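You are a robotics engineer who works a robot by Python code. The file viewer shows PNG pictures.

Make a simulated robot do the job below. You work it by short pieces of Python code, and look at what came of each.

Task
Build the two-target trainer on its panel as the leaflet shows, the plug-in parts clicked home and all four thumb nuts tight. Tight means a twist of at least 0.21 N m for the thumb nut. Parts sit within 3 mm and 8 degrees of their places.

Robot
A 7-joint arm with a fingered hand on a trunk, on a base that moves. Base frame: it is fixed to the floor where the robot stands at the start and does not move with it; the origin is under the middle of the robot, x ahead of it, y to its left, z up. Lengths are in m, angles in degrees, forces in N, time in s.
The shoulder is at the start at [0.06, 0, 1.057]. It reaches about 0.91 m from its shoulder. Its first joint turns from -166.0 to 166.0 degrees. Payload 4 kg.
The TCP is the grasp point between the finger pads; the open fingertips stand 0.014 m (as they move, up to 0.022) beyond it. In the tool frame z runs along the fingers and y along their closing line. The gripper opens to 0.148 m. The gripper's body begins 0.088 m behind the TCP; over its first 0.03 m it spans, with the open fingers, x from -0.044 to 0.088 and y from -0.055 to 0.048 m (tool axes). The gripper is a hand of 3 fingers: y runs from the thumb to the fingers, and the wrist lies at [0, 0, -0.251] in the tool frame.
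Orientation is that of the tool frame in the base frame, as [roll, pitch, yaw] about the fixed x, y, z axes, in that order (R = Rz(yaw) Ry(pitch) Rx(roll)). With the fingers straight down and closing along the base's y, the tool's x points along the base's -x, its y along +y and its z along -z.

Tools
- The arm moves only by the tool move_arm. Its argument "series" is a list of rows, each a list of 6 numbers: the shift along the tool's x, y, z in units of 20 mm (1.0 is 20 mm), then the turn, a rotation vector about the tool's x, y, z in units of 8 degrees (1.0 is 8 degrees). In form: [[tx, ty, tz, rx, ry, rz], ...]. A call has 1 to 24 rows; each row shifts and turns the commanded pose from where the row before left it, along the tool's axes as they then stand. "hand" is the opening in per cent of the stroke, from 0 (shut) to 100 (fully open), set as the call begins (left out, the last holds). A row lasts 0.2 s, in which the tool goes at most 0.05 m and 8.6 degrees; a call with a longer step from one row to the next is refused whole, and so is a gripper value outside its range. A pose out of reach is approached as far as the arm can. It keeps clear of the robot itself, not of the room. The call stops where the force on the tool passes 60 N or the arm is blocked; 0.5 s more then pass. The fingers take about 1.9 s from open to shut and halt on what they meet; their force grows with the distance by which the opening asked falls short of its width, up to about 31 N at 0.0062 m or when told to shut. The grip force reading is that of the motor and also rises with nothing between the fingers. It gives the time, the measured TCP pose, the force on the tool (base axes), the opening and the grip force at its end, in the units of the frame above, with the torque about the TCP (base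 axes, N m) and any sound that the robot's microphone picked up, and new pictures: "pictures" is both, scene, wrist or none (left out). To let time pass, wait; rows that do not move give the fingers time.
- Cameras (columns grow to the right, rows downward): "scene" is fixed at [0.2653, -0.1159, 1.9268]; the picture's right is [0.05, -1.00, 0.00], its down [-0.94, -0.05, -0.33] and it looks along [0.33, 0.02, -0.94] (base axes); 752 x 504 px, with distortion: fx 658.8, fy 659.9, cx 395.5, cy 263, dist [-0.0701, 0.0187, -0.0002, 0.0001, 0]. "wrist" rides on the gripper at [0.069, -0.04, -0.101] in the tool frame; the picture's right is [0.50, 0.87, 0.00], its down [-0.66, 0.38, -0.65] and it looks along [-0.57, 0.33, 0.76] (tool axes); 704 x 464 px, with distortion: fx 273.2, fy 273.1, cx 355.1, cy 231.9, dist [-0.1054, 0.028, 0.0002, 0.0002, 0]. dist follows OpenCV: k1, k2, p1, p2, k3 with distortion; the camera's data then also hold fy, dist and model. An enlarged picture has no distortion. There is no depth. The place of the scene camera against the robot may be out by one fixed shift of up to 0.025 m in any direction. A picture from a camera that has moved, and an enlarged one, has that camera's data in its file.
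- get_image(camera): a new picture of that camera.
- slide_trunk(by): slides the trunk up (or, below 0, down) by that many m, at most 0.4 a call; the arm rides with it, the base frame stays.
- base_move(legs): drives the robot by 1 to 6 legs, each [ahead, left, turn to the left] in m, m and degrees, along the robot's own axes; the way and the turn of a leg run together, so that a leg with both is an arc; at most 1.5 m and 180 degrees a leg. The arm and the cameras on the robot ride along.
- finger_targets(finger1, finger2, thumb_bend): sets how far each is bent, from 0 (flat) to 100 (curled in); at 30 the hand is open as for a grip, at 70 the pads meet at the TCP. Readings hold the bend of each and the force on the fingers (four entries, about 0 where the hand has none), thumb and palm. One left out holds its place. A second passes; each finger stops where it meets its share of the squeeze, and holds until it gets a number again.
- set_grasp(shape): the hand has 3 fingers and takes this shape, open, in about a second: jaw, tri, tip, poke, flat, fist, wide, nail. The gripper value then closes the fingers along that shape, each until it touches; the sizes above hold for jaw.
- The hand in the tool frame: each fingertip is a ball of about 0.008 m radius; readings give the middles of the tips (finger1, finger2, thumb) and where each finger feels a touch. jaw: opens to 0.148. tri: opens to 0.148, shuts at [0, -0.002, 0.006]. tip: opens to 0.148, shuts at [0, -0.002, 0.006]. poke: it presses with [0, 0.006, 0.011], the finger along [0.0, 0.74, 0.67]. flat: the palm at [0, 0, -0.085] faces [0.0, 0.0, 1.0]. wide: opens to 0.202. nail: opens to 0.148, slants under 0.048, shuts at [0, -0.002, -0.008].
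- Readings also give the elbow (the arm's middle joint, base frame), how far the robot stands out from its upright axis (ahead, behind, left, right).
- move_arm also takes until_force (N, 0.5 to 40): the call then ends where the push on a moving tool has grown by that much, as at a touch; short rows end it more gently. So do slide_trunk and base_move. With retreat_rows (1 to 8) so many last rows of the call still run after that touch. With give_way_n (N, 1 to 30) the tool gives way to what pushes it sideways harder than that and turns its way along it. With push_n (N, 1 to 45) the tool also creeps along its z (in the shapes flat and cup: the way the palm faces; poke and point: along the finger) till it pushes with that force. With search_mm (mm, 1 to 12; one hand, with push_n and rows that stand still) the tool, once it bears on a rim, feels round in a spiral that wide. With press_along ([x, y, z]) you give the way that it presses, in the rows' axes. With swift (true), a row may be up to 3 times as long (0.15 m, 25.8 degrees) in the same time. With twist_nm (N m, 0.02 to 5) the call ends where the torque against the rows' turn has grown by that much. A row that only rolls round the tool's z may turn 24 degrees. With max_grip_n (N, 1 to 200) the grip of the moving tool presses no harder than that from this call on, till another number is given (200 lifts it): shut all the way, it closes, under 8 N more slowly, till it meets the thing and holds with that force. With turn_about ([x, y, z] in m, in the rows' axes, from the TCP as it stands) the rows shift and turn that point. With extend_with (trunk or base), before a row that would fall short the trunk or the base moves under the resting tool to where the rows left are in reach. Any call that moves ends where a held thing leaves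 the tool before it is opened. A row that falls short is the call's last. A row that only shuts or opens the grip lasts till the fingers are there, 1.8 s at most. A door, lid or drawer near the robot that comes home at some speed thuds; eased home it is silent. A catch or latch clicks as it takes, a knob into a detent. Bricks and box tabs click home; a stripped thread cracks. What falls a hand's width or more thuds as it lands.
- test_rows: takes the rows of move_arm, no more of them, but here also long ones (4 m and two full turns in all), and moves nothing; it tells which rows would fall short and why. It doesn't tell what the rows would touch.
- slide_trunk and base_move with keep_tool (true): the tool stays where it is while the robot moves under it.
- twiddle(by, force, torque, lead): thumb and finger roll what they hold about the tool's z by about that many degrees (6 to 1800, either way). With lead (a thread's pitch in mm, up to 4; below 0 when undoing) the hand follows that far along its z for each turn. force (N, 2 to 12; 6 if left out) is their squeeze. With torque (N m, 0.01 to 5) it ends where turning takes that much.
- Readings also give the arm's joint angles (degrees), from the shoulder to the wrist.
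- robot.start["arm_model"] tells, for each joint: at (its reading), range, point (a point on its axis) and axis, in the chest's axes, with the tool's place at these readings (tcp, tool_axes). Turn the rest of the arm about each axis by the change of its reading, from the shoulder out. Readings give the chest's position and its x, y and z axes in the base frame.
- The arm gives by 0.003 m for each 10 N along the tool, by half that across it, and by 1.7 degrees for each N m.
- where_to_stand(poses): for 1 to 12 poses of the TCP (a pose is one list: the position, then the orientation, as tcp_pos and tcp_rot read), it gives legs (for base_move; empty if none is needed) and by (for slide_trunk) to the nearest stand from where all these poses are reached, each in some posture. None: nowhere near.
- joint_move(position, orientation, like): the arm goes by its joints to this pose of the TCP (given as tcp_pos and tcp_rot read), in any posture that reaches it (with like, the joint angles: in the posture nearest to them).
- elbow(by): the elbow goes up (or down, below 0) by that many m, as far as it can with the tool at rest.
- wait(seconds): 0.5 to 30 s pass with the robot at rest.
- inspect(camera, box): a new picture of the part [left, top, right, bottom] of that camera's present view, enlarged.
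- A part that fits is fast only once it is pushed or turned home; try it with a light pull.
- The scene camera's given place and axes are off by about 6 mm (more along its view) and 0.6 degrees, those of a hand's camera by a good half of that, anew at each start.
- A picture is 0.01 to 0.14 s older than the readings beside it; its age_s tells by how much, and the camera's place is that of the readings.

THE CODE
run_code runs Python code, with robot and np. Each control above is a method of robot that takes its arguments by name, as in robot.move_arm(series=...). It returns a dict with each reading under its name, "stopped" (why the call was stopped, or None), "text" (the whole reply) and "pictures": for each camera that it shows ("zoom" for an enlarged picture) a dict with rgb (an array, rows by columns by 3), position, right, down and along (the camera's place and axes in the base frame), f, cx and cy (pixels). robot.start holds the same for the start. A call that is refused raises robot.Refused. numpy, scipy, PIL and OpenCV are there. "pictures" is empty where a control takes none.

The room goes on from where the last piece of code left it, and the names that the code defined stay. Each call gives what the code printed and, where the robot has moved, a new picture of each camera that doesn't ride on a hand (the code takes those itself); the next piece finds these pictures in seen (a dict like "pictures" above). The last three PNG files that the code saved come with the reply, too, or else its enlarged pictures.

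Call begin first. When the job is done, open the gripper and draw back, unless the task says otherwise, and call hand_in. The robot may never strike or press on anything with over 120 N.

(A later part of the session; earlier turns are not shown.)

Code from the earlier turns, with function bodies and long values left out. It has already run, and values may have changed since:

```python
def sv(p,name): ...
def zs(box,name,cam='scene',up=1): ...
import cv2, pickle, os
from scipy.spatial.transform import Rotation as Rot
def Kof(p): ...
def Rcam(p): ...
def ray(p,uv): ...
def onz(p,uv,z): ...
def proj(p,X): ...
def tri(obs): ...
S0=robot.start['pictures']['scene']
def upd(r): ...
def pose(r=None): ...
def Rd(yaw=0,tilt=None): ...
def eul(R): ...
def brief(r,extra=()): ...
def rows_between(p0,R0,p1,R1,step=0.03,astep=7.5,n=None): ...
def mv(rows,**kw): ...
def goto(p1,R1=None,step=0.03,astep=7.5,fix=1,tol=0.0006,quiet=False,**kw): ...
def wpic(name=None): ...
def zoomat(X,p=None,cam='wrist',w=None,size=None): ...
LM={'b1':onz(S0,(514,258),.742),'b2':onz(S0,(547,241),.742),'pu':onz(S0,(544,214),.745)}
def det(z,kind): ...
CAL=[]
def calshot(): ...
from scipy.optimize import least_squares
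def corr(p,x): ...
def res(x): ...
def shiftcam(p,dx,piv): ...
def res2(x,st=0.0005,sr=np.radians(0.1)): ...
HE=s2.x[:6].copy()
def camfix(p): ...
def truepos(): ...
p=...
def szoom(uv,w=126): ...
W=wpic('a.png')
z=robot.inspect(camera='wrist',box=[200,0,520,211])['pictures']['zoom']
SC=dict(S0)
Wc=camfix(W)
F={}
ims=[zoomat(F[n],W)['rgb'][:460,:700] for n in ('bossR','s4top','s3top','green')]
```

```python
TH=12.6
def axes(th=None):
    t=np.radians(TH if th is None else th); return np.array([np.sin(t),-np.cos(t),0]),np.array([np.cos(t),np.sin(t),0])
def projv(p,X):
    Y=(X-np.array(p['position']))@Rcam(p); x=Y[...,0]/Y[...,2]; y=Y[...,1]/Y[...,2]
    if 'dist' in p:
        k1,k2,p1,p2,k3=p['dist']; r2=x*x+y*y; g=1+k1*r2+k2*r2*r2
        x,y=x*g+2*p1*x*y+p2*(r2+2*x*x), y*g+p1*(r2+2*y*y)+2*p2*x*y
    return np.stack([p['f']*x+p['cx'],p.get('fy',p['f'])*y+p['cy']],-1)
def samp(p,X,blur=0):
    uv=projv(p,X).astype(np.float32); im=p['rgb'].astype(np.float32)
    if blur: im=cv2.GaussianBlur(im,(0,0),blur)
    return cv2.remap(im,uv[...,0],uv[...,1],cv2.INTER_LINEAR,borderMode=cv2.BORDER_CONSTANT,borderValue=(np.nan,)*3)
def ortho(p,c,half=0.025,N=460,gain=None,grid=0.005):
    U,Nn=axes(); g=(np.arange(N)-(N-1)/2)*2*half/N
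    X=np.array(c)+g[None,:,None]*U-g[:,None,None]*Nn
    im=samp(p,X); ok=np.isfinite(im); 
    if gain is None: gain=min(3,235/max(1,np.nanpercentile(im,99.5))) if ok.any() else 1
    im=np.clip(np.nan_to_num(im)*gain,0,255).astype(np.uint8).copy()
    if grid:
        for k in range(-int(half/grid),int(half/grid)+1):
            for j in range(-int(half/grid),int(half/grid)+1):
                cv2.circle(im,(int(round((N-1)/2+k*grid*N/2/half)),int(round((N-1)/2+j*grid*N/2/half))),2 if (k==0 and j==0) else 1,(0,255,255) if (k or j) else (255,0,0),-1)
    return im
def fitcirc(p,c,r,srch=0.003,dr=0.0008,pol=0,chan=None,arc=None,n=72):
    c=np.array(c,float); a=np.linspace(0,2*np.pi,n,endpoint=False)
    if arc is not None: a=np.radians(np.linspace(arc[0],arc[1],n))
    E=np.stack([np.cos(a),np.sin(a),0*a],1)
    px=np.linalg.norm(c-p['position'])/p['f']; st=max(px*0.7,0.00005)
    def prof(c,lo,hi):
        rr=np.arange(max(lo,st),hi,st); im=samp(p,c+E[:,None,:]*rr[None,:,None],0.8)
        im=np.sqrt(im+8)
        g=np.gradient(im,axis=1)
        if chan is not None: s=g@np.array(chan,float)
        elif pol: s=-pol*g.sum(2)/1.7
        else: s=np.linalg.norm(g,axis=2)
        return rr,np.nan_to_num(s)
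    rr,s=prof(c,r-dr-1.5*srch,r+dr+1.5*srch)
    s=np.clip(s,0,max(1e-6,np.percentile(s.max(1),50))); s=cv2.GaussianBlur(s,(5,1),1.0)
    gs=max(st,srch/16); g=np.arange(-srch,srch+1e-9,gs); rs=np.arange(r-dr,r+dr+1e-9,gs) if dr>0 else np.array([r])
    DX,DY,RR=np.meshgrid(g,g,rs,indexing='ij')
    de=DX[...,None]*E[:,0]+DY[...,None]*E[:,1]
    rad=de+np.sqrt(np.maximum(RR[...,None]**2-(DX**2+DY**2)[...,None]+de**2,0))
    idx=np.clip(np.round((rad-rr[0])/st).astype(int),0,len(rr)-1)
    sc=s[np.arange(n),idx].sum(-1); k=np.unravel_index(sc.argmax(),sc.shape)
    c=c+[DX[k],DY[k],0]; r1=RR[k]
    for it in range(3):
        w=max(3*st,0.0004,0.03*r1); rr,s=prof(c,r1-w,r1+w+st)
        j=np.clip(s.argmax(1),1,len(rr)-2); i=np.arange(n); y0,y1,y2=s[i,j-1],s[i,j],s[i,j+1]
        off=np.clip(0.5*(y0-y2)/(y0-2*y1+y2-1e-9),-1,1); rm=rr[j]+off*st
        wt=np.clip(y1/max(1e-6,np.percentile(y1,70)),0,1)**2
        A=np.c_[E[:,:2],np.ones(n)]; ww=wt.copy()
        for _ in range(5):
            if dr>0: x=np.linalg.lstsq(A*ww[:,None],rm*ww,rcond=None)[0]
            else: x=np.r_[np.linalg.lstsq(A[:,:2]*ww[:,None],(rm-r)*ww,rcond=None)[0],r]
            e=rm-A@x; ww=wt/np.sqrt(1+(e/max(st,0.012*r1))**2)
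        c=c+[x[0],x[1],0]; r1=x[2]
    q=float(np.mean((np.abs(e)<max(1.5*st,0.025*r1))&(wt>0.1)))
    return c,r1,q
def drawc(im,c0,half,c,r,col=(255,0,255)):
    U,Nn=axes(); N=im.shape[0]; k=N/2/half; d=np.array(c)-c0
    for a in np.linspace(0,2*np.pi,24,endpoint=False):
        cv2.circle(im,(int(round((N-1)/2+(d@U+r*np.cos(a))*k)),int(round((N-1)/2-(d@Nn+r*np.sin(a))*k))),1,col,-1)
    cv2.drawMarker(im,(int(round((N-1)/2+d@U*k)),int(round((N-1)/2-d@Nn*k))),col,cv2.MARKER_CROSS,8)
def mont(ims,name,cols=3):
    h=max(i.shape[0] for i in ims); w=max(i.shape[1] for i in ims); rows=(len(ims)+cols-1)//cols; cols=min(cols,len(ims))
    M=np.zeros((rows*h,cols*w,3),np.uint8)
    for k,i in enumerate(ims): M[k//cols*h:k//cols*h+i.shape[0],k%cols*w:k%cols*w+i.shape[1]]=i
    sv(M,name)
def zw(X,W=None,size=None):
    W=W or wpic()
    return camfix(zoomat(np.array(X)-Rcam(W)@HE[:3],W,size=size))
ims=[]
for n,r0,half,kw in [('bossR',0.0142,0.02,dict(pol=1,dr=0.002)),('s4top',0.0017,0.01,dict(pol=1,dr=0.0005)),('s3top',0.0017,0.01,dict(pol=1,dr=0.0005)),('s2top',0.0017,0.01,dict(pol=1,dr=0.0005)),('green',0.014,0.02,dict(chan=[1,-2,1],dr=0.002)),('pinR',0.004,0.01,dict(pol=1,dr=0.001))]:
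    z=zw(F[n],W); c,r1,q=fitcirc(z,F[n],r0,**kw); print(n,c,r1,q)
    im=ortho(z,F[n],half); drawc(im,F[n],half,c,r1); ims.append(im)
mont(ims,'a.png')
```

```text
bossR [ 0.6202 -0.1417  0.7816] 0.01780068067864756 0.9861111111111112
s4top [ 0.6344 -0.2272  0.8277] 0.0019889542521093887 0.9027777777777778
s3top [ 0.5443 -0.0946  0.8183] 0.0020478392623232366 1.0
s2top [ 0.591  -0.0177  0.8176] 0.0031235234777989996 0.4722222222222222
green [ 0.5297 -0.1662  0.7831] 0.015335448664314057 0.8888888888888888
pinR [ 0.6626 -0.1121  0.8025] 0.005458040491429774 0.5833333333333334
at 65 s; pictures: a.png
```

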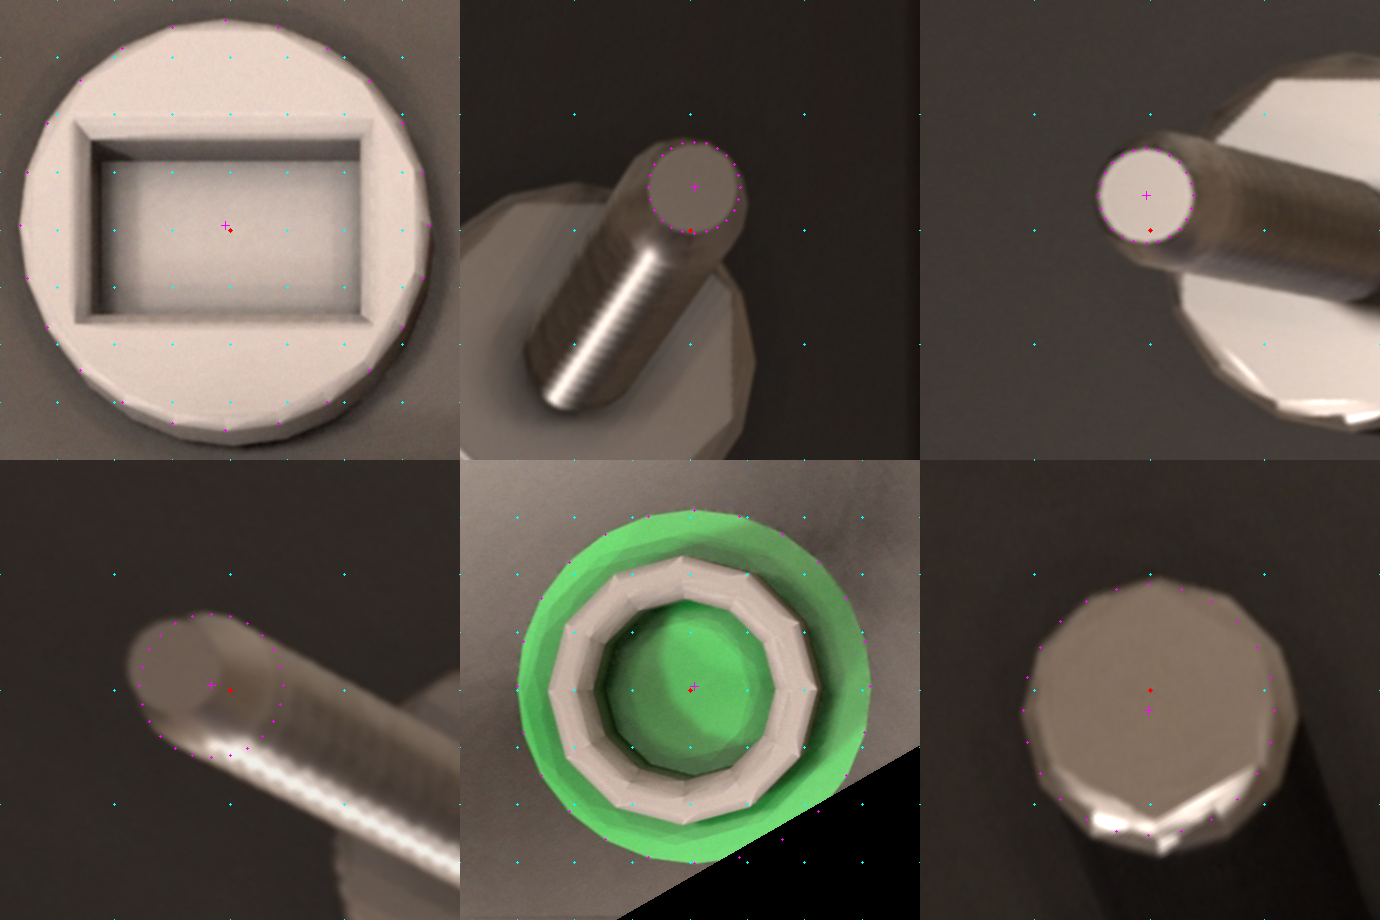

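```python
F['s1top']=onz(SC,(257.5,326.5),0.819); F['red']=onz(SC,(300,341),0.782); F['rect']=onz(SC,(339.5,330.5),0.792); F['buzz']=onz(SC,(457.5,308.5),0.787)
F['s4top']=onz(SC,(459.2,259.3),0.819); F['s3top']=np.array([0.5443,-0.0946,0.8183]); F['s2top']=np.array([0.5915,-0.0162,0.8176])
for k in F: print(k,F[k])
SUR=[]
def visible(W,X,m=15):
    uv=proj(W,X); d=(X-W['position'])@W['along']
    return d>0.05 and m<uv[0]<704-m and m<uv[1]<380 and d<0.33 and np.degrees(np.arccos(d/np.linalg.norm(X-W['position'])))<58
def survey(FF,store):
    W=wpic(); o={'full':W,'pose':pose(),'z':{}}
    for n,X in FF.items():
        if visible(W,X): o['z'][n]=zoomat(X-Rcam(W)@HE[:3],W)
    store.append(o); print(list(o['z']))
PF={k:v for k,v in F.items() if not k.startswith('ring')}
for pp,yaw in [([0.57,-0.17,0.90],12.5),([0.58,-0.19,0.88],75),([0.57,-0.05,0.90],75),([0.54,0.07,0.89],75),([0.54,0.07,0.90],12),([0.53,0.07,0.88],-50),([0.52,0.03,0.89],-130),([0.545,-0.08,0.89],-130),([0.56,-0.18,0.88],-130),([0.55,-0.16,0.88],-60),([0.54,-0.04,0.90],-40)]:
    r=goto(pp,Rd(yaw),astep=8,fix=0,quiet=True); 
    if r['stopped']: break
    robot.wait(seconds=0.5); survey(PF,SUR)
brief(r); sv(SUR[3]['full'],'a.png')
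```

```text
bossR [ 0.6199 -0.1422  0.7816]
bossL [0.5712 0.0684 0.7846]
green [ 0.5294 -0.1659  0.7831]
s4top [ 0.6356 -0.2291  0.819 ]
s3top [ 0.5443 -0.0946  0.8183]
s2top [ 0.5915 -0.0162  0.8176]
pinR [ 0.6635 -0.1119  0.8025]
pinL [0.616  0.0985 0.8026]
ringL [0.705  0.2033 0.7616]
ringR [ 0.8446 -0.3306  0.7666]
s1top [0.4961 0.1148 0.819 ]
red [0.4826 0.0451 0.782 ]
rect [ 0.5027 -0.0241  0.792 ]
buzz [ 0.5541 -0.2304  0.787 ]
['bossR', 'bossL', 'green', 's4top', 's3top', 's2top', 'pinR', 's1top', 'red', 'rect', 'buzz']
['bossR', 'green', 's4top', 's3top', 's2top', 'pinR', 'rect', 'buzz']
['bossL', 's3top', 's2top', 'pinL', 's1top', 'red', 'rect']
['bossL', 'pinL', 's1top', 'red']
['bossL', 's2top', 'pinR', 'pinL', 's1top', 'red']
['bossR', 'bossL', 'green', 's4top', 's3top', 's2top', 'pinR', 'pinL', 's1top', 'red', 'rect', 'buzz']
['bossR', 'bossL', 's3top', 's2top', 'pinR', 'red', 'rect']
['bossR', 'green', 's4top', 's3top', 's2top', 'pinR', 'rect', 'buzz']
['bossR', 'green', 's4top', 'buzz']
['bossR', 'green', 's4top', 's3top', 's2top', 'pinR', 'buzz']
['bossR', 'bossL', 'green', 's4top', 's3top', 's2top', 'pinR', 'pinL', 's1top', 'red', 'rect', 'buzz']
t=88.0 p=[0.5408, -0.0408, 0.899] rot=[-179.7, 0.4, 139.9] F=[0.4, 0.5, -0.7] T=[0.02, 0.01, 0.03] w=0.1471 g=0.0 stop=None
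at 89 s; pictures: scene, a.png
```

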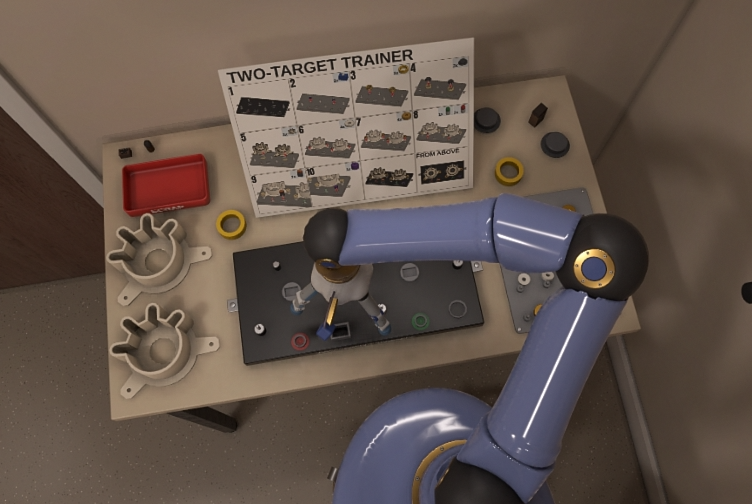

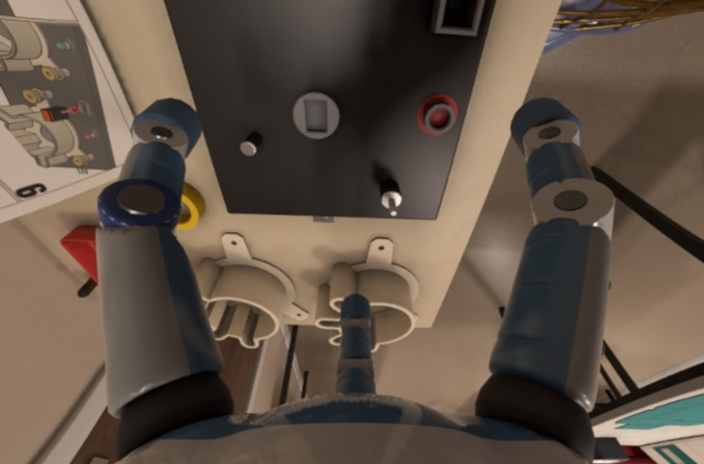

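```python
SPEC={'bossR':(0.0177,dict(pol=1,dr=0.0008),0.022),'bossL':(0.0177,dict(pol=1,dr=0.0008),0.022),'green':(0.0153,dict(chan=[1,-2,1],dr=0.0008),0.02),'red':(0.0153,dict(chan=[-2,1,1],dr=0.0008),0.02)}
for k in '1234': SPEC['s%stop'%k]=(0.002,dict(pol=1,dr=0.0001),0.007)
OBS=[];ims=[]
for i,o in enumerate(SUR):
    for n,z in o['z'].items():
        if n not in SPEC: continue
        r0,kw,half=SPEC[n]; zc=camfix(z); c,r1,q=fitcirc(zc,F[n],r0,srch=0.004,**kw)
        im=ortho(zc,c,half,N=150,grid=0); drawc(im,c,half,c,r1); cv2.putText(im,f"{len(OBS)} {n} {q:.2f}",(2,12),0,0.42,(255,255,0)); ims.append(im)
        OBS.append(dict(i=i,n=n,z=z,uv=proj(zc,c),q=q,ang=r1/abs(c[2]-zc['position'][2])))
mont(ims,'a.png',cols=9)
```

```text
at 89 s; pictures: a.png
```

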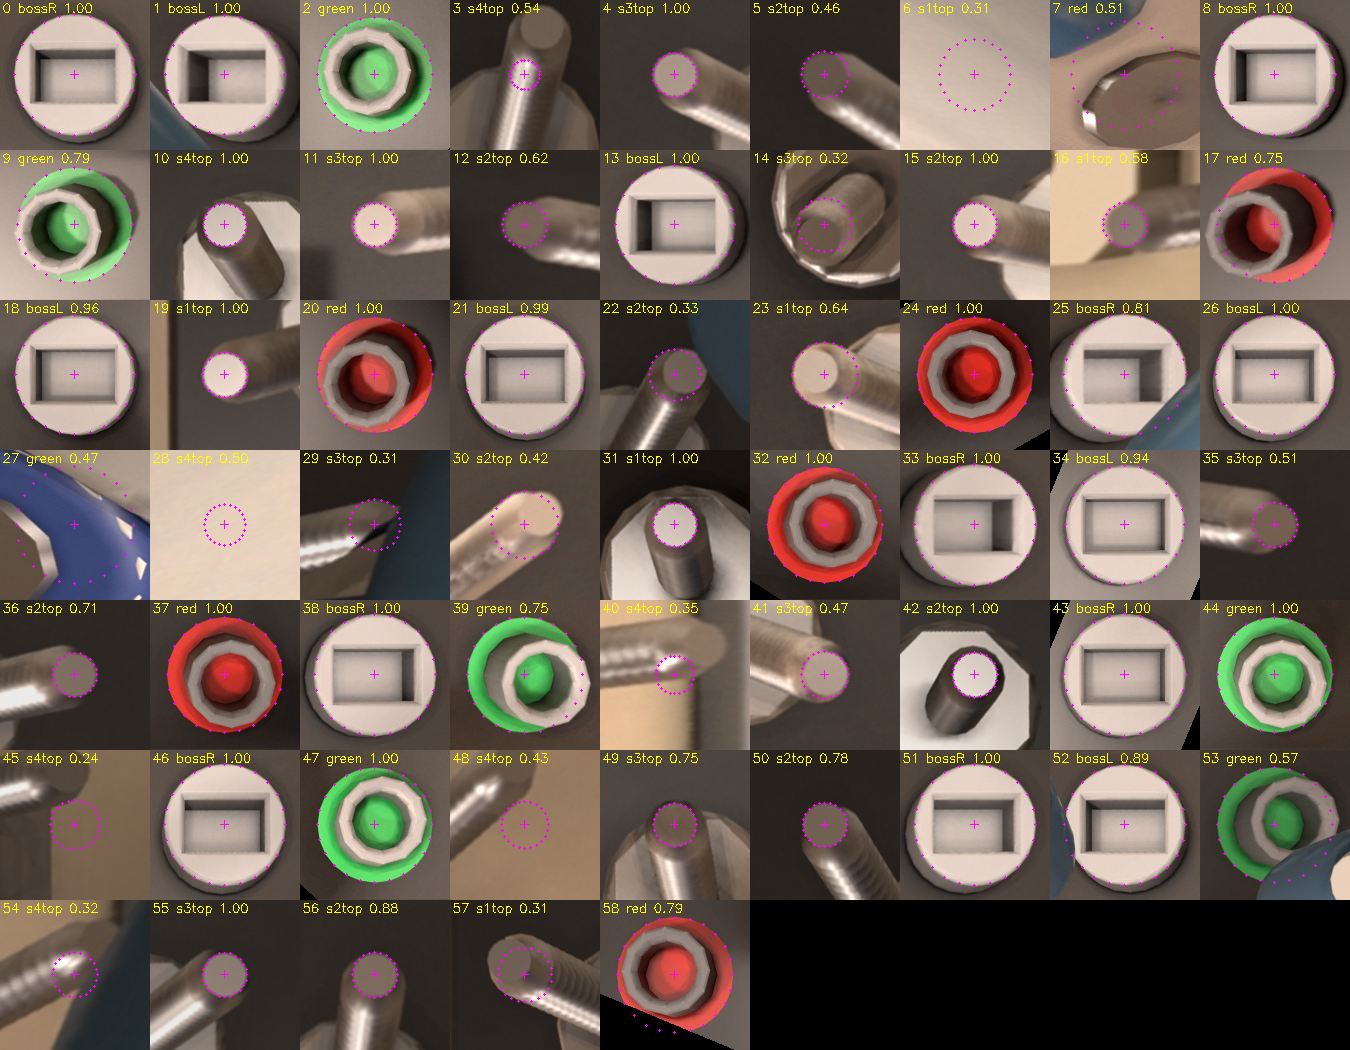

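```python
r=goto([0.55,-0.2,0.95],Rd(0),fix=0,quiet=True)
r=goto([0.36,-0.56,1.0],Rd(12.5),fix=0)
def mosaic(box=(90,60,650,430)):
    f=3950.; p=dict(position=S0['position'],right=S0['right'],down=S0['down'],along=S0['along'],f=f)
    k=f/S0['f']; p['cx']=(S0['cx']-box[0])*k+60; p['cy']=(S0['cy']-box[1])*k+40
    M=np.zeros((int((box[3]-box[1])*k)+100,int((box[2]-box[0])*k)+140,3),np.uint8)
    for t in range(box[1],box[3]-10,74):
        for l in range(box[0],box[2]-10,112):
            z=robot.inspect(camera='scene',box=[l,t,min(752,l+125),min(504,t+84)])['pictures']['zoom']
            sc=f/z['f']; A=np.array([[sc,0,p['cx']-sc*z['cx']],[0,sc,p['cy']-sc*z['cy']]])
            w=cv2.warpAffine(z['rgb'],A,M.shape[1::-1]); m=cv2.warpAffine(np.ones(z['rgb'].shape[:2],np.float32),A,M.shape[1::-1])>0.999
            M[m]=w[m]
    p['rgb']=M; return p
SM=mosaic(); print(SM['rgb'].shape)
sv(cv2.resize(SM['rgb'],None,fx=0.4,fy=0.4,interpolation=cv2.INTER_AREA),'a.png')
```

```text
t=94.3 p=[0.3635, -0.5588, 0.9994] rot=[-179.7, -0.2, -167.6] F=[-0.3, -0.4, 0.0] T=[0.04, -0.02, -0.02] w=0.1471 g=0.1 stop=None
(2318, 3497, 3)
at 94 s; pictures: scene, a.png
```

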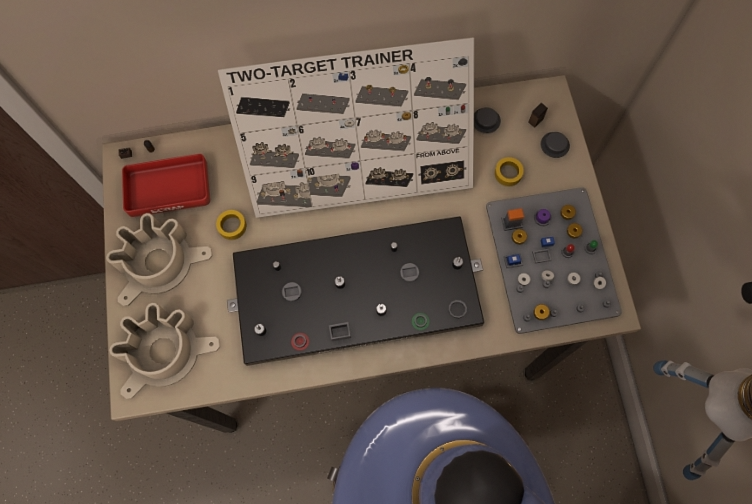

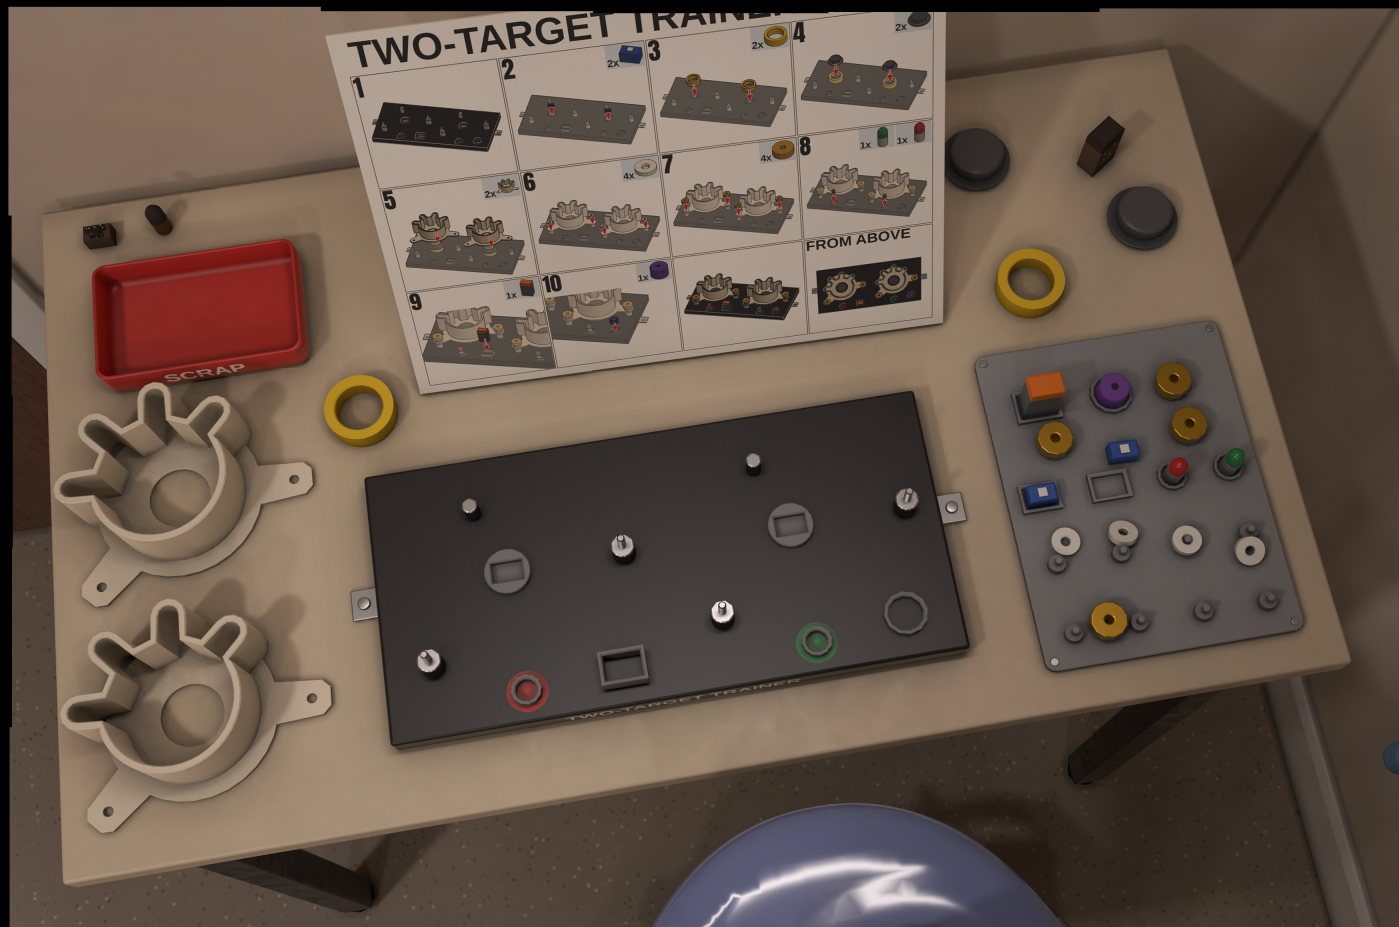

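```python
SMc=dict(SM); SMc['position']=SC['position']
F['s4top']=tri([(camfix(SUR[1]['z']['s4top']),OBS[10]['uv']),(SMc,np.array([909,492])*2.5)])[0]; print(F['s4top'])
OBS=[];ims=[]
def addobs(i,n,z,zc,srch):
    r0,kw,half=SPEC[n]; c,r1,q=fitcirc(zc,F[n],r0,srch=srch,**kw)
    if i<0 or n=='s4top':
        im=ortho(zc,c,half,N=200,grid=0); drawc(im,c,half,c,r1); cv2.putText(im,f"{len(OBS)} {n} {q:.2f}",(2,12),0,0.42,(255,255,0)); ims.append(im)
    OBS.append(dict(i=i,n=n,z=z,uv=proj(zc,c),q=q,ang=r1/abs(c[2]-zc['position'][2])))
for i,o in enumerate(SUR):
    for n,z in o['z'].items():
        if n in SPEC: addobs(i,n,z,camfix(z),0.004)
for n in SPEC: addobs(-1,n,SM,SMc,0.004)
for n in LM:
    uv=proj(SMc,LM[n]); l,t=int(uv[0]-352),int(uv[1]-232); crop=np.zeros((464,704,3),np.uint8); cc=SM['rgb'][t:t+464,l:l+704]; crop[:cc.shape[0],:cc.shape[1]]=cc
    d=det({'rgb':crop},n[0]); print(n,d)
    OBS.append(dict(i=-1,n=n,z=SM,uv=d[1]+[l,t],q=1))
mont(ims,'a.png',cols=6)
```

```text
[ 0.6375 -0.2283  0.8207]
b1 (np.float64(4.6055843285860965), array([356.5702, 231.4306]), 605.0)
b2 (np.float64(4.397739900040336), array([356.3929, 231.793 ]), 593.5)
pu (np.float64(4.985720732818729), array([356.9698, 231.6014]), 242.5)
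at 94 s; pictures: a.png
```

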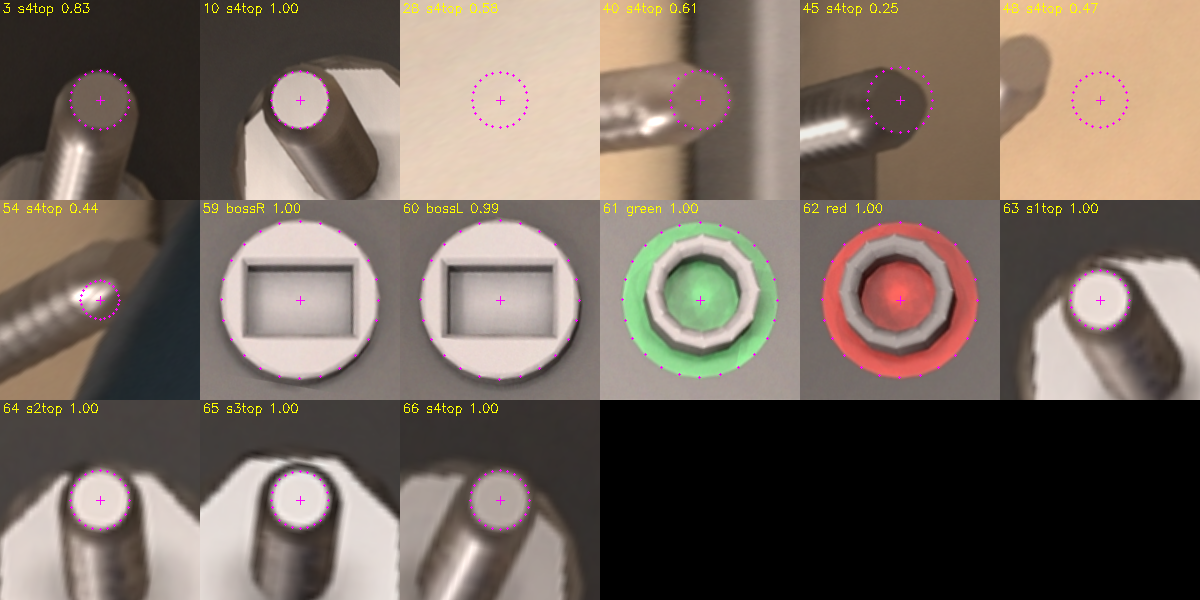

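```python
G=[o for o in OBS if o['q']>=0.7]
views=[o['pose'][0] for o in SUR]
for c in CAL:
    for n,(z,uv,a) in c['z'].items(): G.append(dict(i=len(views),n=n,z=z,uv=uv,q=1))
    views.append(c['pose'][0])
PN=list(SPEC)+list(LM); P0=np.array([F[n] if n in F else LM[n] for n in PN]); nP=len(PN)
def resB(x,detail=False):
    out=list(x[:3]/0.004)+list(x[3:6]/np.radians(0.4))+list(x[6:9]/0.02)+list(x[9:12]/np.radians(0.6))
    P=x[12:12+3*nP].reshape(-1,3); D=x[12+3*nP:].reshape(-1,6)
    out+=list((D[:,:3]/0.0006).ravel())+list((D[:,3:]/np.radians(0.07)).ravel())
    dd=[]
    for o in G:
        X=P[PN.index(o['n'])]
        q=corr(o['z'],x[6:12]) if o['i']<0 else shiftcam(corr(o['z'],x),D[o['i']],views[o['i']])
        e=(projv(q,X)-o['uv'])*((X-q['position'])@q['along'])/q['f']; out+=list(e/0.0001); dd.append(e*1000)
    return np.array(dd) if detail else np.array(out)
x0=np.r_[HE,Rcam(S0).T@(SC['position']-S0['position']),0,0,0,P0.ravel(),np.zeros(6*len(views))]
sB=least_squares(resB,x0,x_scale=0.001,loss='soft_l1',f_scale=2,max_nfev=25)
x=sB.x; print('HE',x[:3]*1000,np.degrees(x[3:6]),'SC',x[6:9]*1000,np.degrees(x[9:12]))
sd=np.sqrt(np.diag(np.linalg.inv(sB.jac.T@sB.jac)))*1000; print(sd[:12])
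P=x[12:12+3*nP].reshape(-1,3)
for n,X,s_ in zip(PN,P,sd[12:12+3*nP].reshape(-1,3)): print(n,X,s_.round(2))
dd=resB(x,True); print(dd.std(),[(o['i'],o['n'],d.round(2)) for o,d in zip(G,dd) if np.abs(d).max()>0.25])
D=x[12+3*nP:].reshape(-1,6); print(D[:,:3].std(0)*1000,np.degrees(D[:,3:]).std(0)); print((D[:11,:3]*1000).round(1))
```

```text
HE [0.318  1.1587 2.0082] [-0.082  -0.1661  0.0011] SC [14.3774 20.8233  0.3716] [-0.4347  0.1547 -0.1162]
[0.2164 0.7614 0.8692 1.0139 0.8771 0.8251 2.3785 2.5663 1.4396 2.1542 1.9674 0.8122]
bossR [ 0.6186 -0.1419  0.7854] [0.2  0.18 1.18]
bossL [0.5713 0.0681 0.7853] [0.27 0.28 1.19]
green [ 0.5294 -0.1651  0.7804] [0.19 0.2  1.19]
red [0.4822 0.0449 0.7802] [0.28 0.27 1.19]
s1top [0.4969 0.1152 0.8197] [0.32 0.33 1.2 ]
s2top [ 0.5906 -0.0179  0.8199] [0.23 0.22 1.18]
s3top [ 0.5441 -0.0949  0.8198] [0.2  0.2  1.17]
s4top [ 0.6378 -0.2279  0.8201] [0.27 0.2  1.24]
b1 [ 0.6567 -0.3334  0.7793] [0.17 0.17 1.13]
b2 [ 0.6956 -0.397   0.7793] [0.2  0.19 1.14]
pu [ 0.7464 -0.3902  0.7814] [0.22 0.2  1.14]
0.030925781157127685 []
[0.5606 0.4345 0.4829] [0.0148 0.0128 0.0225]
[[-0.   0.7  0. ]
 [-0.5 -0.2  0.6]
 [ 0.5 -0.1  0.4]
 [ 0.3  0.1  0.1]
 [-0.4  0.2  0.1]
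 [ 0.4 -0.6 -0.1]
 [-0.3 -0.2  0.2]
 [ 0.9  0.4 -0.6]
 [-0.5  0.5 -0.7]
 [-0.2 -0.4 -0. ]
 [-0.6 -0.  -0.4]]
at 94 s; pictures: none, as the robot has not moved
```

```python
HE=x[:6].copy(); SE=x[6:12].copy()
def scfix(p): return corr(p,SE)
SMc=scfix(SM); SC=scfix(S0)
for n,X in zip(PN,P):
    (F if n in F else LM)[n]=X.copy()
TH=12.68; U,Nn=axes(); O=(F['bossL']+F['bossR'])/2; O[2]=0
def T(u,n,z): return O+u*U+n*Nn+[0,0,z]
def tt(X): d=np.array(X)-O; return np.array([d@U,d@Nn,d[2]])
for n in PN: print(n,tt(F[n] if n in F else LM[n])*1000)
pickle.dump(dict(HE=HE,SE=SE,F=F,LM=LM,O=O),open('cal.pkl','wb'))
TP={}
for n,uv,z in [('nutA',(1055,438),.772),('nutB',(1174,379),.772),('nutC',(1189,423),.772),('nutD',(1109,619),.772),('w1',(1066,541),.767),('w2',(1123,532),.770),('w3',(1187,539),.773),('w4',(1250,550),.767),('orange',(1045,384),.808),('ledR',(1178,467),.787),('ledG',(1235,458),.787),('nest',(1109,485),.766),('scr1',(1054,662),.763),('scr2',(983,364),.763),('ring2',(1030,278),.773),('cap1',(977,152),.778),('cap2',(1143,210),.778)]:
    TP[n]=onz(SMc,np.array(uv)*2.5,z); print(n,tt(TP[n])*1000)
TP.update(LM)
TS=[]
for pp,yaw in [([0.60,-0.40,0.89],12.5),([0.68,-0.42,0.88],12.5),([0.76,-0.37,0.89],12.5),([0.70,-0.38,0.88],-100),([0.61,-0.40,0.87],-100),([0.60,-0.42,0.87],-190)]:
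    r=goto(pp,Rd(yaw),astep=8,fix=0,quiet=True)
    if r['stopped']: break
    robot.wait(seconds=0.5); survey(TP,TS)
mont([t['full']['rgb'] for t in TS],'a.png',cols=2)
```

```text
bossR [107.6276  -0.0077 785.4161]
bossL [-107.6276    0.0077  785.2821]
green [110.6916 -92.1043 780.4205]
red [-104.5662  -92.0517  780.2462]
s1top [-169.87    -62.3081  819.7344]
s2top [-19.4717  -0.0328 819.9038]
s3top [ 45.4327 -62.3421 819.788 ]
s4top [195.7792  -0.0727 820.1344]
b1 [302.8709  -4.8249 779.3007]
b2 [373.4425  19.1397 779.2695]
pu [377.9402  70.2411 781.3745]
nutA [324.3629  39.1223 772.    ]
nutB [428.5575  71.9026 772.    ]
nutC [430.6034  33.6357 772.    ]
nutD [ 330.71   -109.5121  772.    ]
w1 [314.5072 -42.9466 767.    ]
w2 [358.4025 -44.1346 770.    ]
w3 [404.2239 -58.6768 773.    ]
w4 [451.4705 -73.8157 767.    ]
orange [317.3479  70.9838 808.    ]
ledR [407.5547  -5.1928 787.    ]
ledG [452.4975  -5.4636 787.    ]
nest [358.2503  -3.9663 766.    ]
scr1 [ 284.5665 -132.8407  763.    ]
scr2 [284.7259 113.7241 763.    ]
ring2 [336.1433 177.1224 773.    ]
cap1 [317.6562 295.1665 778.    ]
cap2 [439.6245 219.3723 778.    ]
['nutA', 'nutB', 'nutC', 'nutD', 'w1', 'w2', 'w3', 'w4', 'orange', 'ledR', 'ledG', 'nest', 'scr1', 'b1', 'b2', 'pu']
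['nutA', 'nutB', 'nutC', 'nutD', 'w1', 'w2', 'w3', 'orange', 'ledR', 'ledG', 'nest', 'scr1', 'scr2', 'cap2', 'b1', 'b2', 'pu']
['nutA', 'nutB', 'orange', 'scr2', 'ring2', 'cap2', 'b1', 'b2', 'pu']
['nutA', 'nutB', 'nutC', 'nutD', 'w1', 'w2', 'w3', 'w4', 'orange', 'ledR', 'ledG', 'nest', 'scr2', 'ring2', 'cap2', 'b1', 'b2', 'pu']
['nutA', 'nutB', 'nutC', 'nutD', 'w1', 'w2', 'w3', 'w4', 'orange', 'ledR', 'ledG', 'nest', 'scr2', 'ring2', 'cap2', 'b1', 'b2', 'pu']
['nutD', 'w1', 'w2', 'w3', 'w4', 'ledR', 'ledG', 'nest', 'scr1']
at 110 s; pictures: scene, a.png
```

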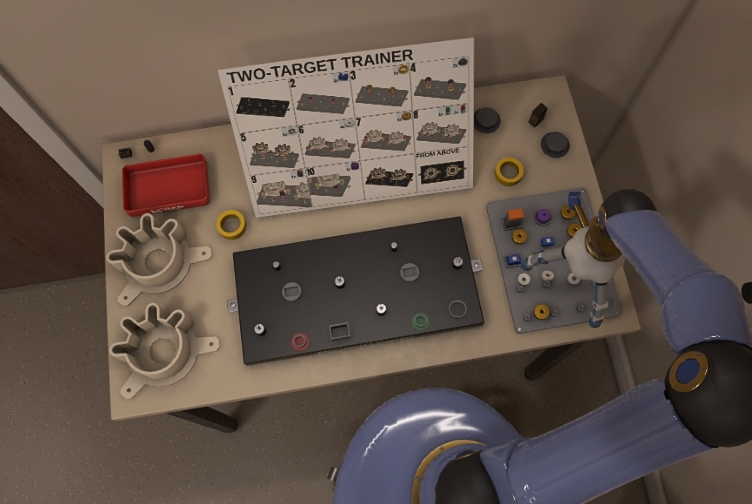

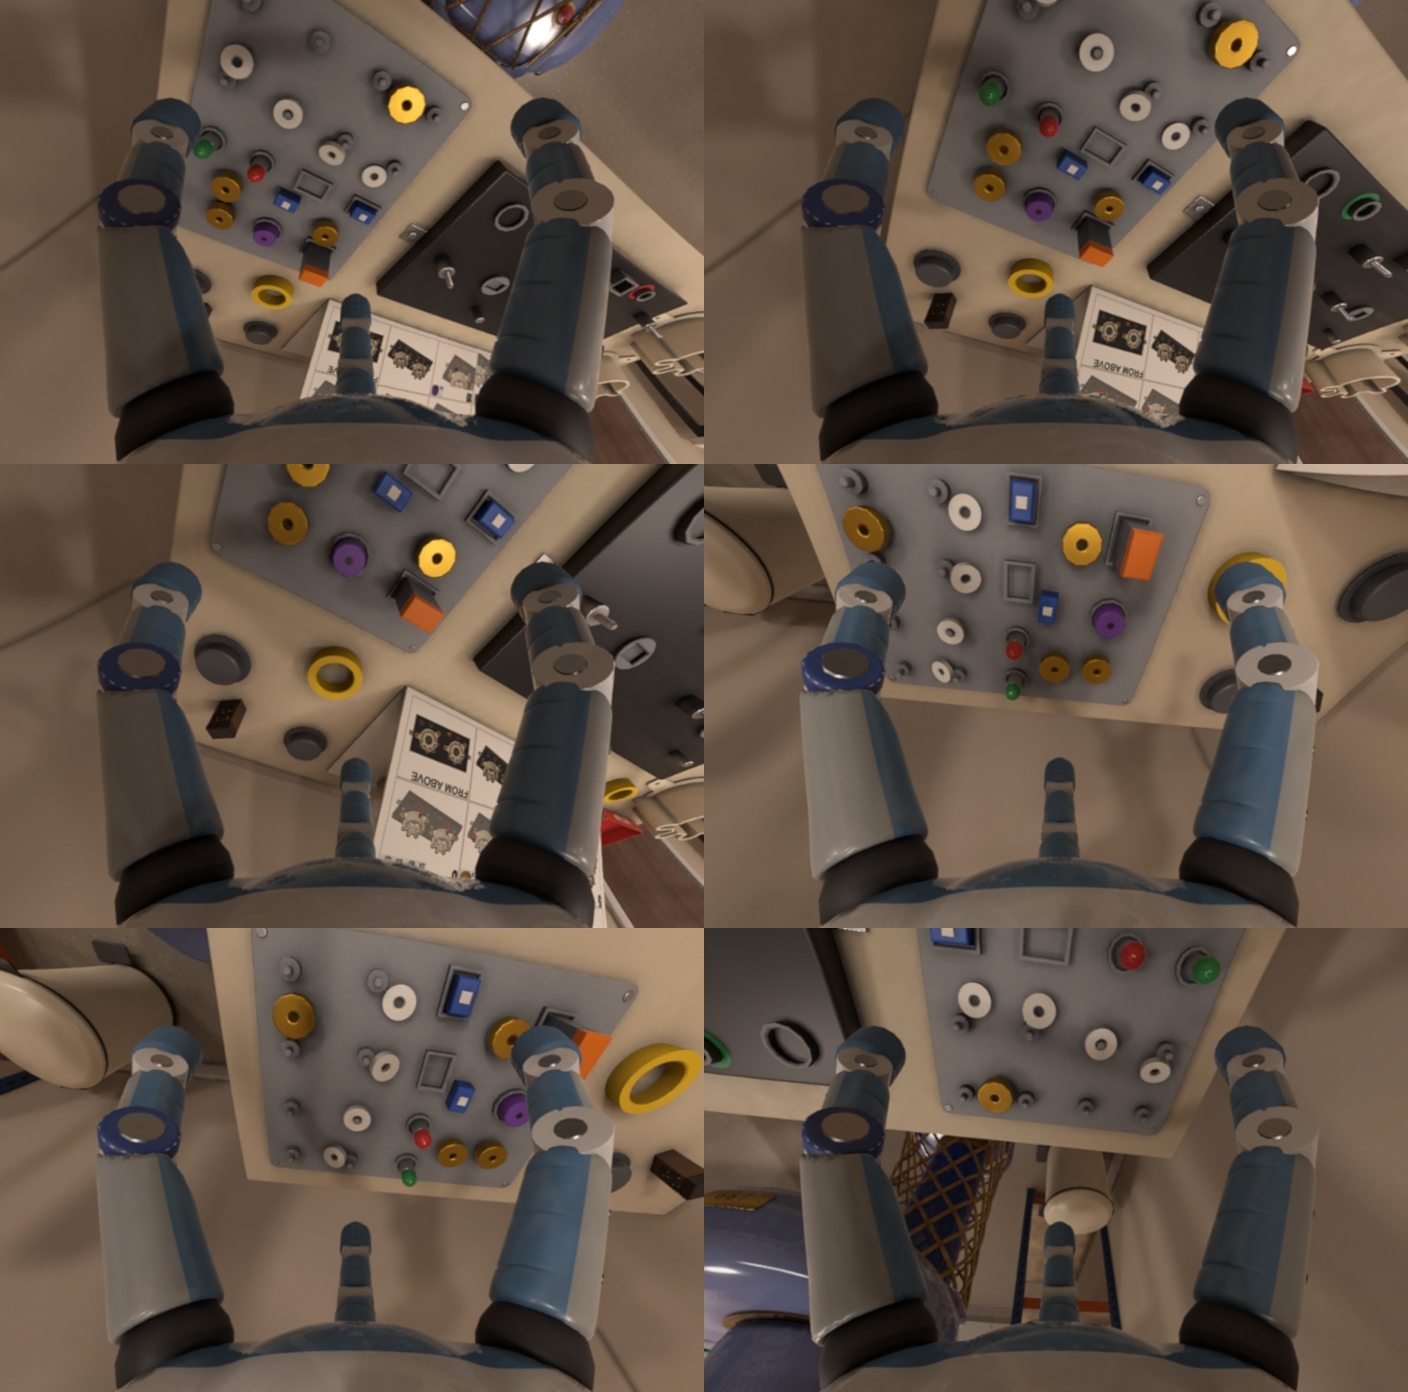

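```python
def solve_shift(pairs,sig=0.0006):
    A=np.eye(3)/sig**2; b=np.zeros(3)
    for (o,v),X in pairs:
        M=(np.eye(3)-np.outer(v,v))/0.00006**2; A+=M; b+=M@(X-o)
    return np.linalg.solve(A,b)
def moved(p,d):
    q=dict(p); q['position']=np.array(p['position'])+d; return q
for t in TS:
    pr=[]
    for n in LM:
        if n in t['z']:
            d=det(t['z'][n],n[0])
            if d is not None and np.linalg.norm(proj(camfix(t['z'][n]),LM[n])-d[1])<20: pr.append((ray(camfix(t['z'][n]),d[1]),LM[n]))
    t['d']=solve_shift(pr); t['zc']={n:moved(camfix(z),t['d']) for n,z in t['z'].items()}; print(len(pr),t['d']*1000)
def multi(n,r0,kw,c0=None,pics=None,srch=0.004,ims=None,half=None):
    c=TP[n] if c0 is None else c0
    pics=pics or [SMc]+[t['zc'][n] for t in TS if n in t['zc']]
    for it in range(2):
        ob=[];rs=[]
        for p in pics:
            cc,r1,q=fitcirc(p,c,r0,srch=srch if it==0 else 0.0015,**kw)
            if q>0.6: ob.append((p,proj(p,cc))); rs.append(r1)
        if len(ob)<2: print(n,'few'); break
        c,e=tri(ob)
    print(n,(tt(c)*1000).round(1),np.round(np.array(rs)*1000,2),np.round(np.array(e)*1000,2) if len(ob)>1 else '')
    if ims is not None:
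        for p in pics[:4]:
            h=half or r0*1.9; im=ortho(p,c,h,N=170,grid=0); drawc(im,c,h,c,np.median(rs) if rs else r0); cv2.putText(im,n,(2,12),0,0.42,(255,255,0)); ims.append(im)
    return c
ims=[]
for n in ('w1','w3','w4','w2'): TP[n]=multi(n,0.0118,dict(pol=1,dr=0.0008),ims=ims)
for n in ('nutA','nutB','nutC','nutD'): TP[n]=multi(n,0.004,dict(pol=-1,dr=0.0006),ims=ims,half=0.022)
TP['scr1']=multi('scr1',0.0035,dict(dr=0.0006),ims=ims)
TP['ring2']=multi('ring2',0.0185,dict(pol=-1,dr=0.002),ims=ims)
mont(ims,'a.png',cols=8)
```

```text
3 [0.3741 0.0405 1.2275]
3 [-0.1749  0.6995  0.3601]
3 [-0.4368 -0.0576  0.6139]
3 [-0.1792  1.0212  0.243 ]
3 [-0.0887  0.0555  1.0336]
0 [0. 0. 0.]
w1 [313.8 -43.5 768.8] [11.08 11.06 11.04 11.04 11.06 11.03] [0.04 0.08 0.14 0.06 0.04 0.22]
w3 [403.  -59.9 776.9] [11.09 11.03 11.04 11.03 11.05 11.02] [0.03 0.04 0.07 0.07 0.11 0.18]
w4 few
w4 [451.5 -73.8 767. ] [] 
w2 few
w2 [358.4 -44.1 770. ] [11.19] 
nutA [322.7  37.1 778.8] [3.88 3.44 3.54 4.3 ] [0.16 0.05 0.05 0.16]
nutB [426.   69.9 779. ] [3.57 3.32 3.53 3.39 3.32] [0.06 0.13 0.22 0.07 0.12]
nutC [428.5  31.2 779. ] [3.65 3.4  3.56 3.34 3.33] [0.13 0.07 0.19 0.09 0.08]
nutD few
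nutD [ 330.7 -109.5  772. ] [4.03] 
scr1 [ 284.8 -133.1  764.5] [2.76 2.84 2.75 2.85] [0.12 0.04 0.24 0.28]
ring2 [336.2 174.9 775.1] [18.62 18.5  18.54] [0.05 0.06 0.05]
at 110 s; pictures: a.png
```

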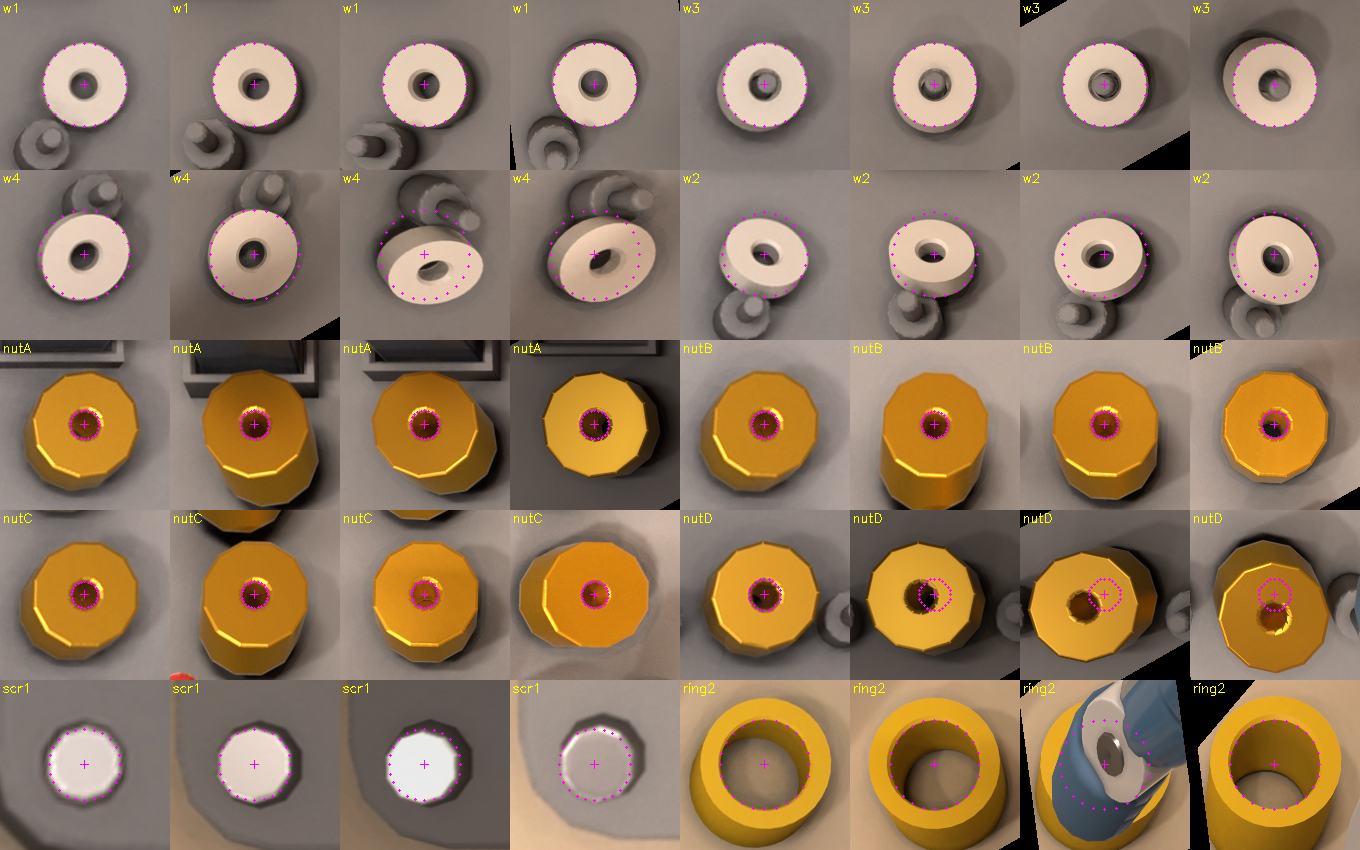

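```python
# camera in the tool frame (nominal + calibration)
Rs=[];ps=[]
for c in CAL:
    p_,R_=c['pose']; Rs.append(R_.T@Rcam(c['full']))
Rn=Rot.from_matrix(np.array(Rs)).mean().as_matrix(); print(Rn.T)
a=np.radians(-30); e=np.array([np.cos(a),np.sin(a),0])
CN=np.array([0.069,-0.04,-0.101])
def intool(p):
    q=dict(p); q['position']=CN.copy(); q['right'],q['down'],q['along']=Rn.T; return camfix(q)
r=goto(T(0.33,-0.02,0.90),Rd(TH),astep=8,fix=0)
r=mv([[0]*6],hand=20); print(r['fingertips'])
W=wpic(); Wt=intool(W)
def planeview(p,o,ex,ey,x0,x1,y0,y1,res=0.0002,grid=0.01):
    gx=np.arange(x0,x1,res); gy=np.arange(y0,y1,res)
    im=samp(p,np.array(o)+gx[None,:,None]*np.array(ex)+gy[:,None,None]*np.array(ey)); im=np.clip(np.nan_to_num(im)*1.5,0,255).astype(np.uint8).copy()
    for v in np.arange(np.ceil(x0/grid)*grid,x1,grid):
        k=int((v-x0)/res); im[::4,k]=(0,255,255); cv2.putText(im,str(round(v*1000)),(k+2,12),0,0.4,(255,255,0))
    for v in np.arange(np.ceil(y0/grid)*grid,y1,grid):
        k=int((v-y0)/res); im[k,::4]=(0,255,255); cv2.putText(im,str(round(v*1000)),(2,k-2),0,0.4,(255,255,0))
    return im
z=robot.inspect(camera='wrist',box=[100,120,460,440])['pictures']['zoom']
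i1=planeview(intool(z),[0.007,0,0],[0,-1,0],[0,0,1],0,0.09,-0.09,0.03)
i2=planeview(intool(z),[0.0,0,0],[0,-1,0],[0,0,1],0,0.09,-0.09,0.03)
mont([i1,i2],'a.png'); sv(z,'b.png')
```

```text
[[ 0.5004  0.8658 -0.0003]
 [-0.6552  0.3785 -0.6538]
 [-0.566   0.3274  0.7566]]
t=112.2 p=[0.6217, -0.3933, 0.888] rot=[-179.7, 1.0, -88.0] F=[-1.1, 0.1, 0.2] T=[0.0, -0.04, -0.01] w=0.1471 g=0.0 stop=None
[[0.0192, 0.0098, 0.0049], [-0.0179, 0.01, 0.0049], [-0.0003, -0.0233, 0.005]]
at 115 s; pictures: scene, a.png, b.png
```

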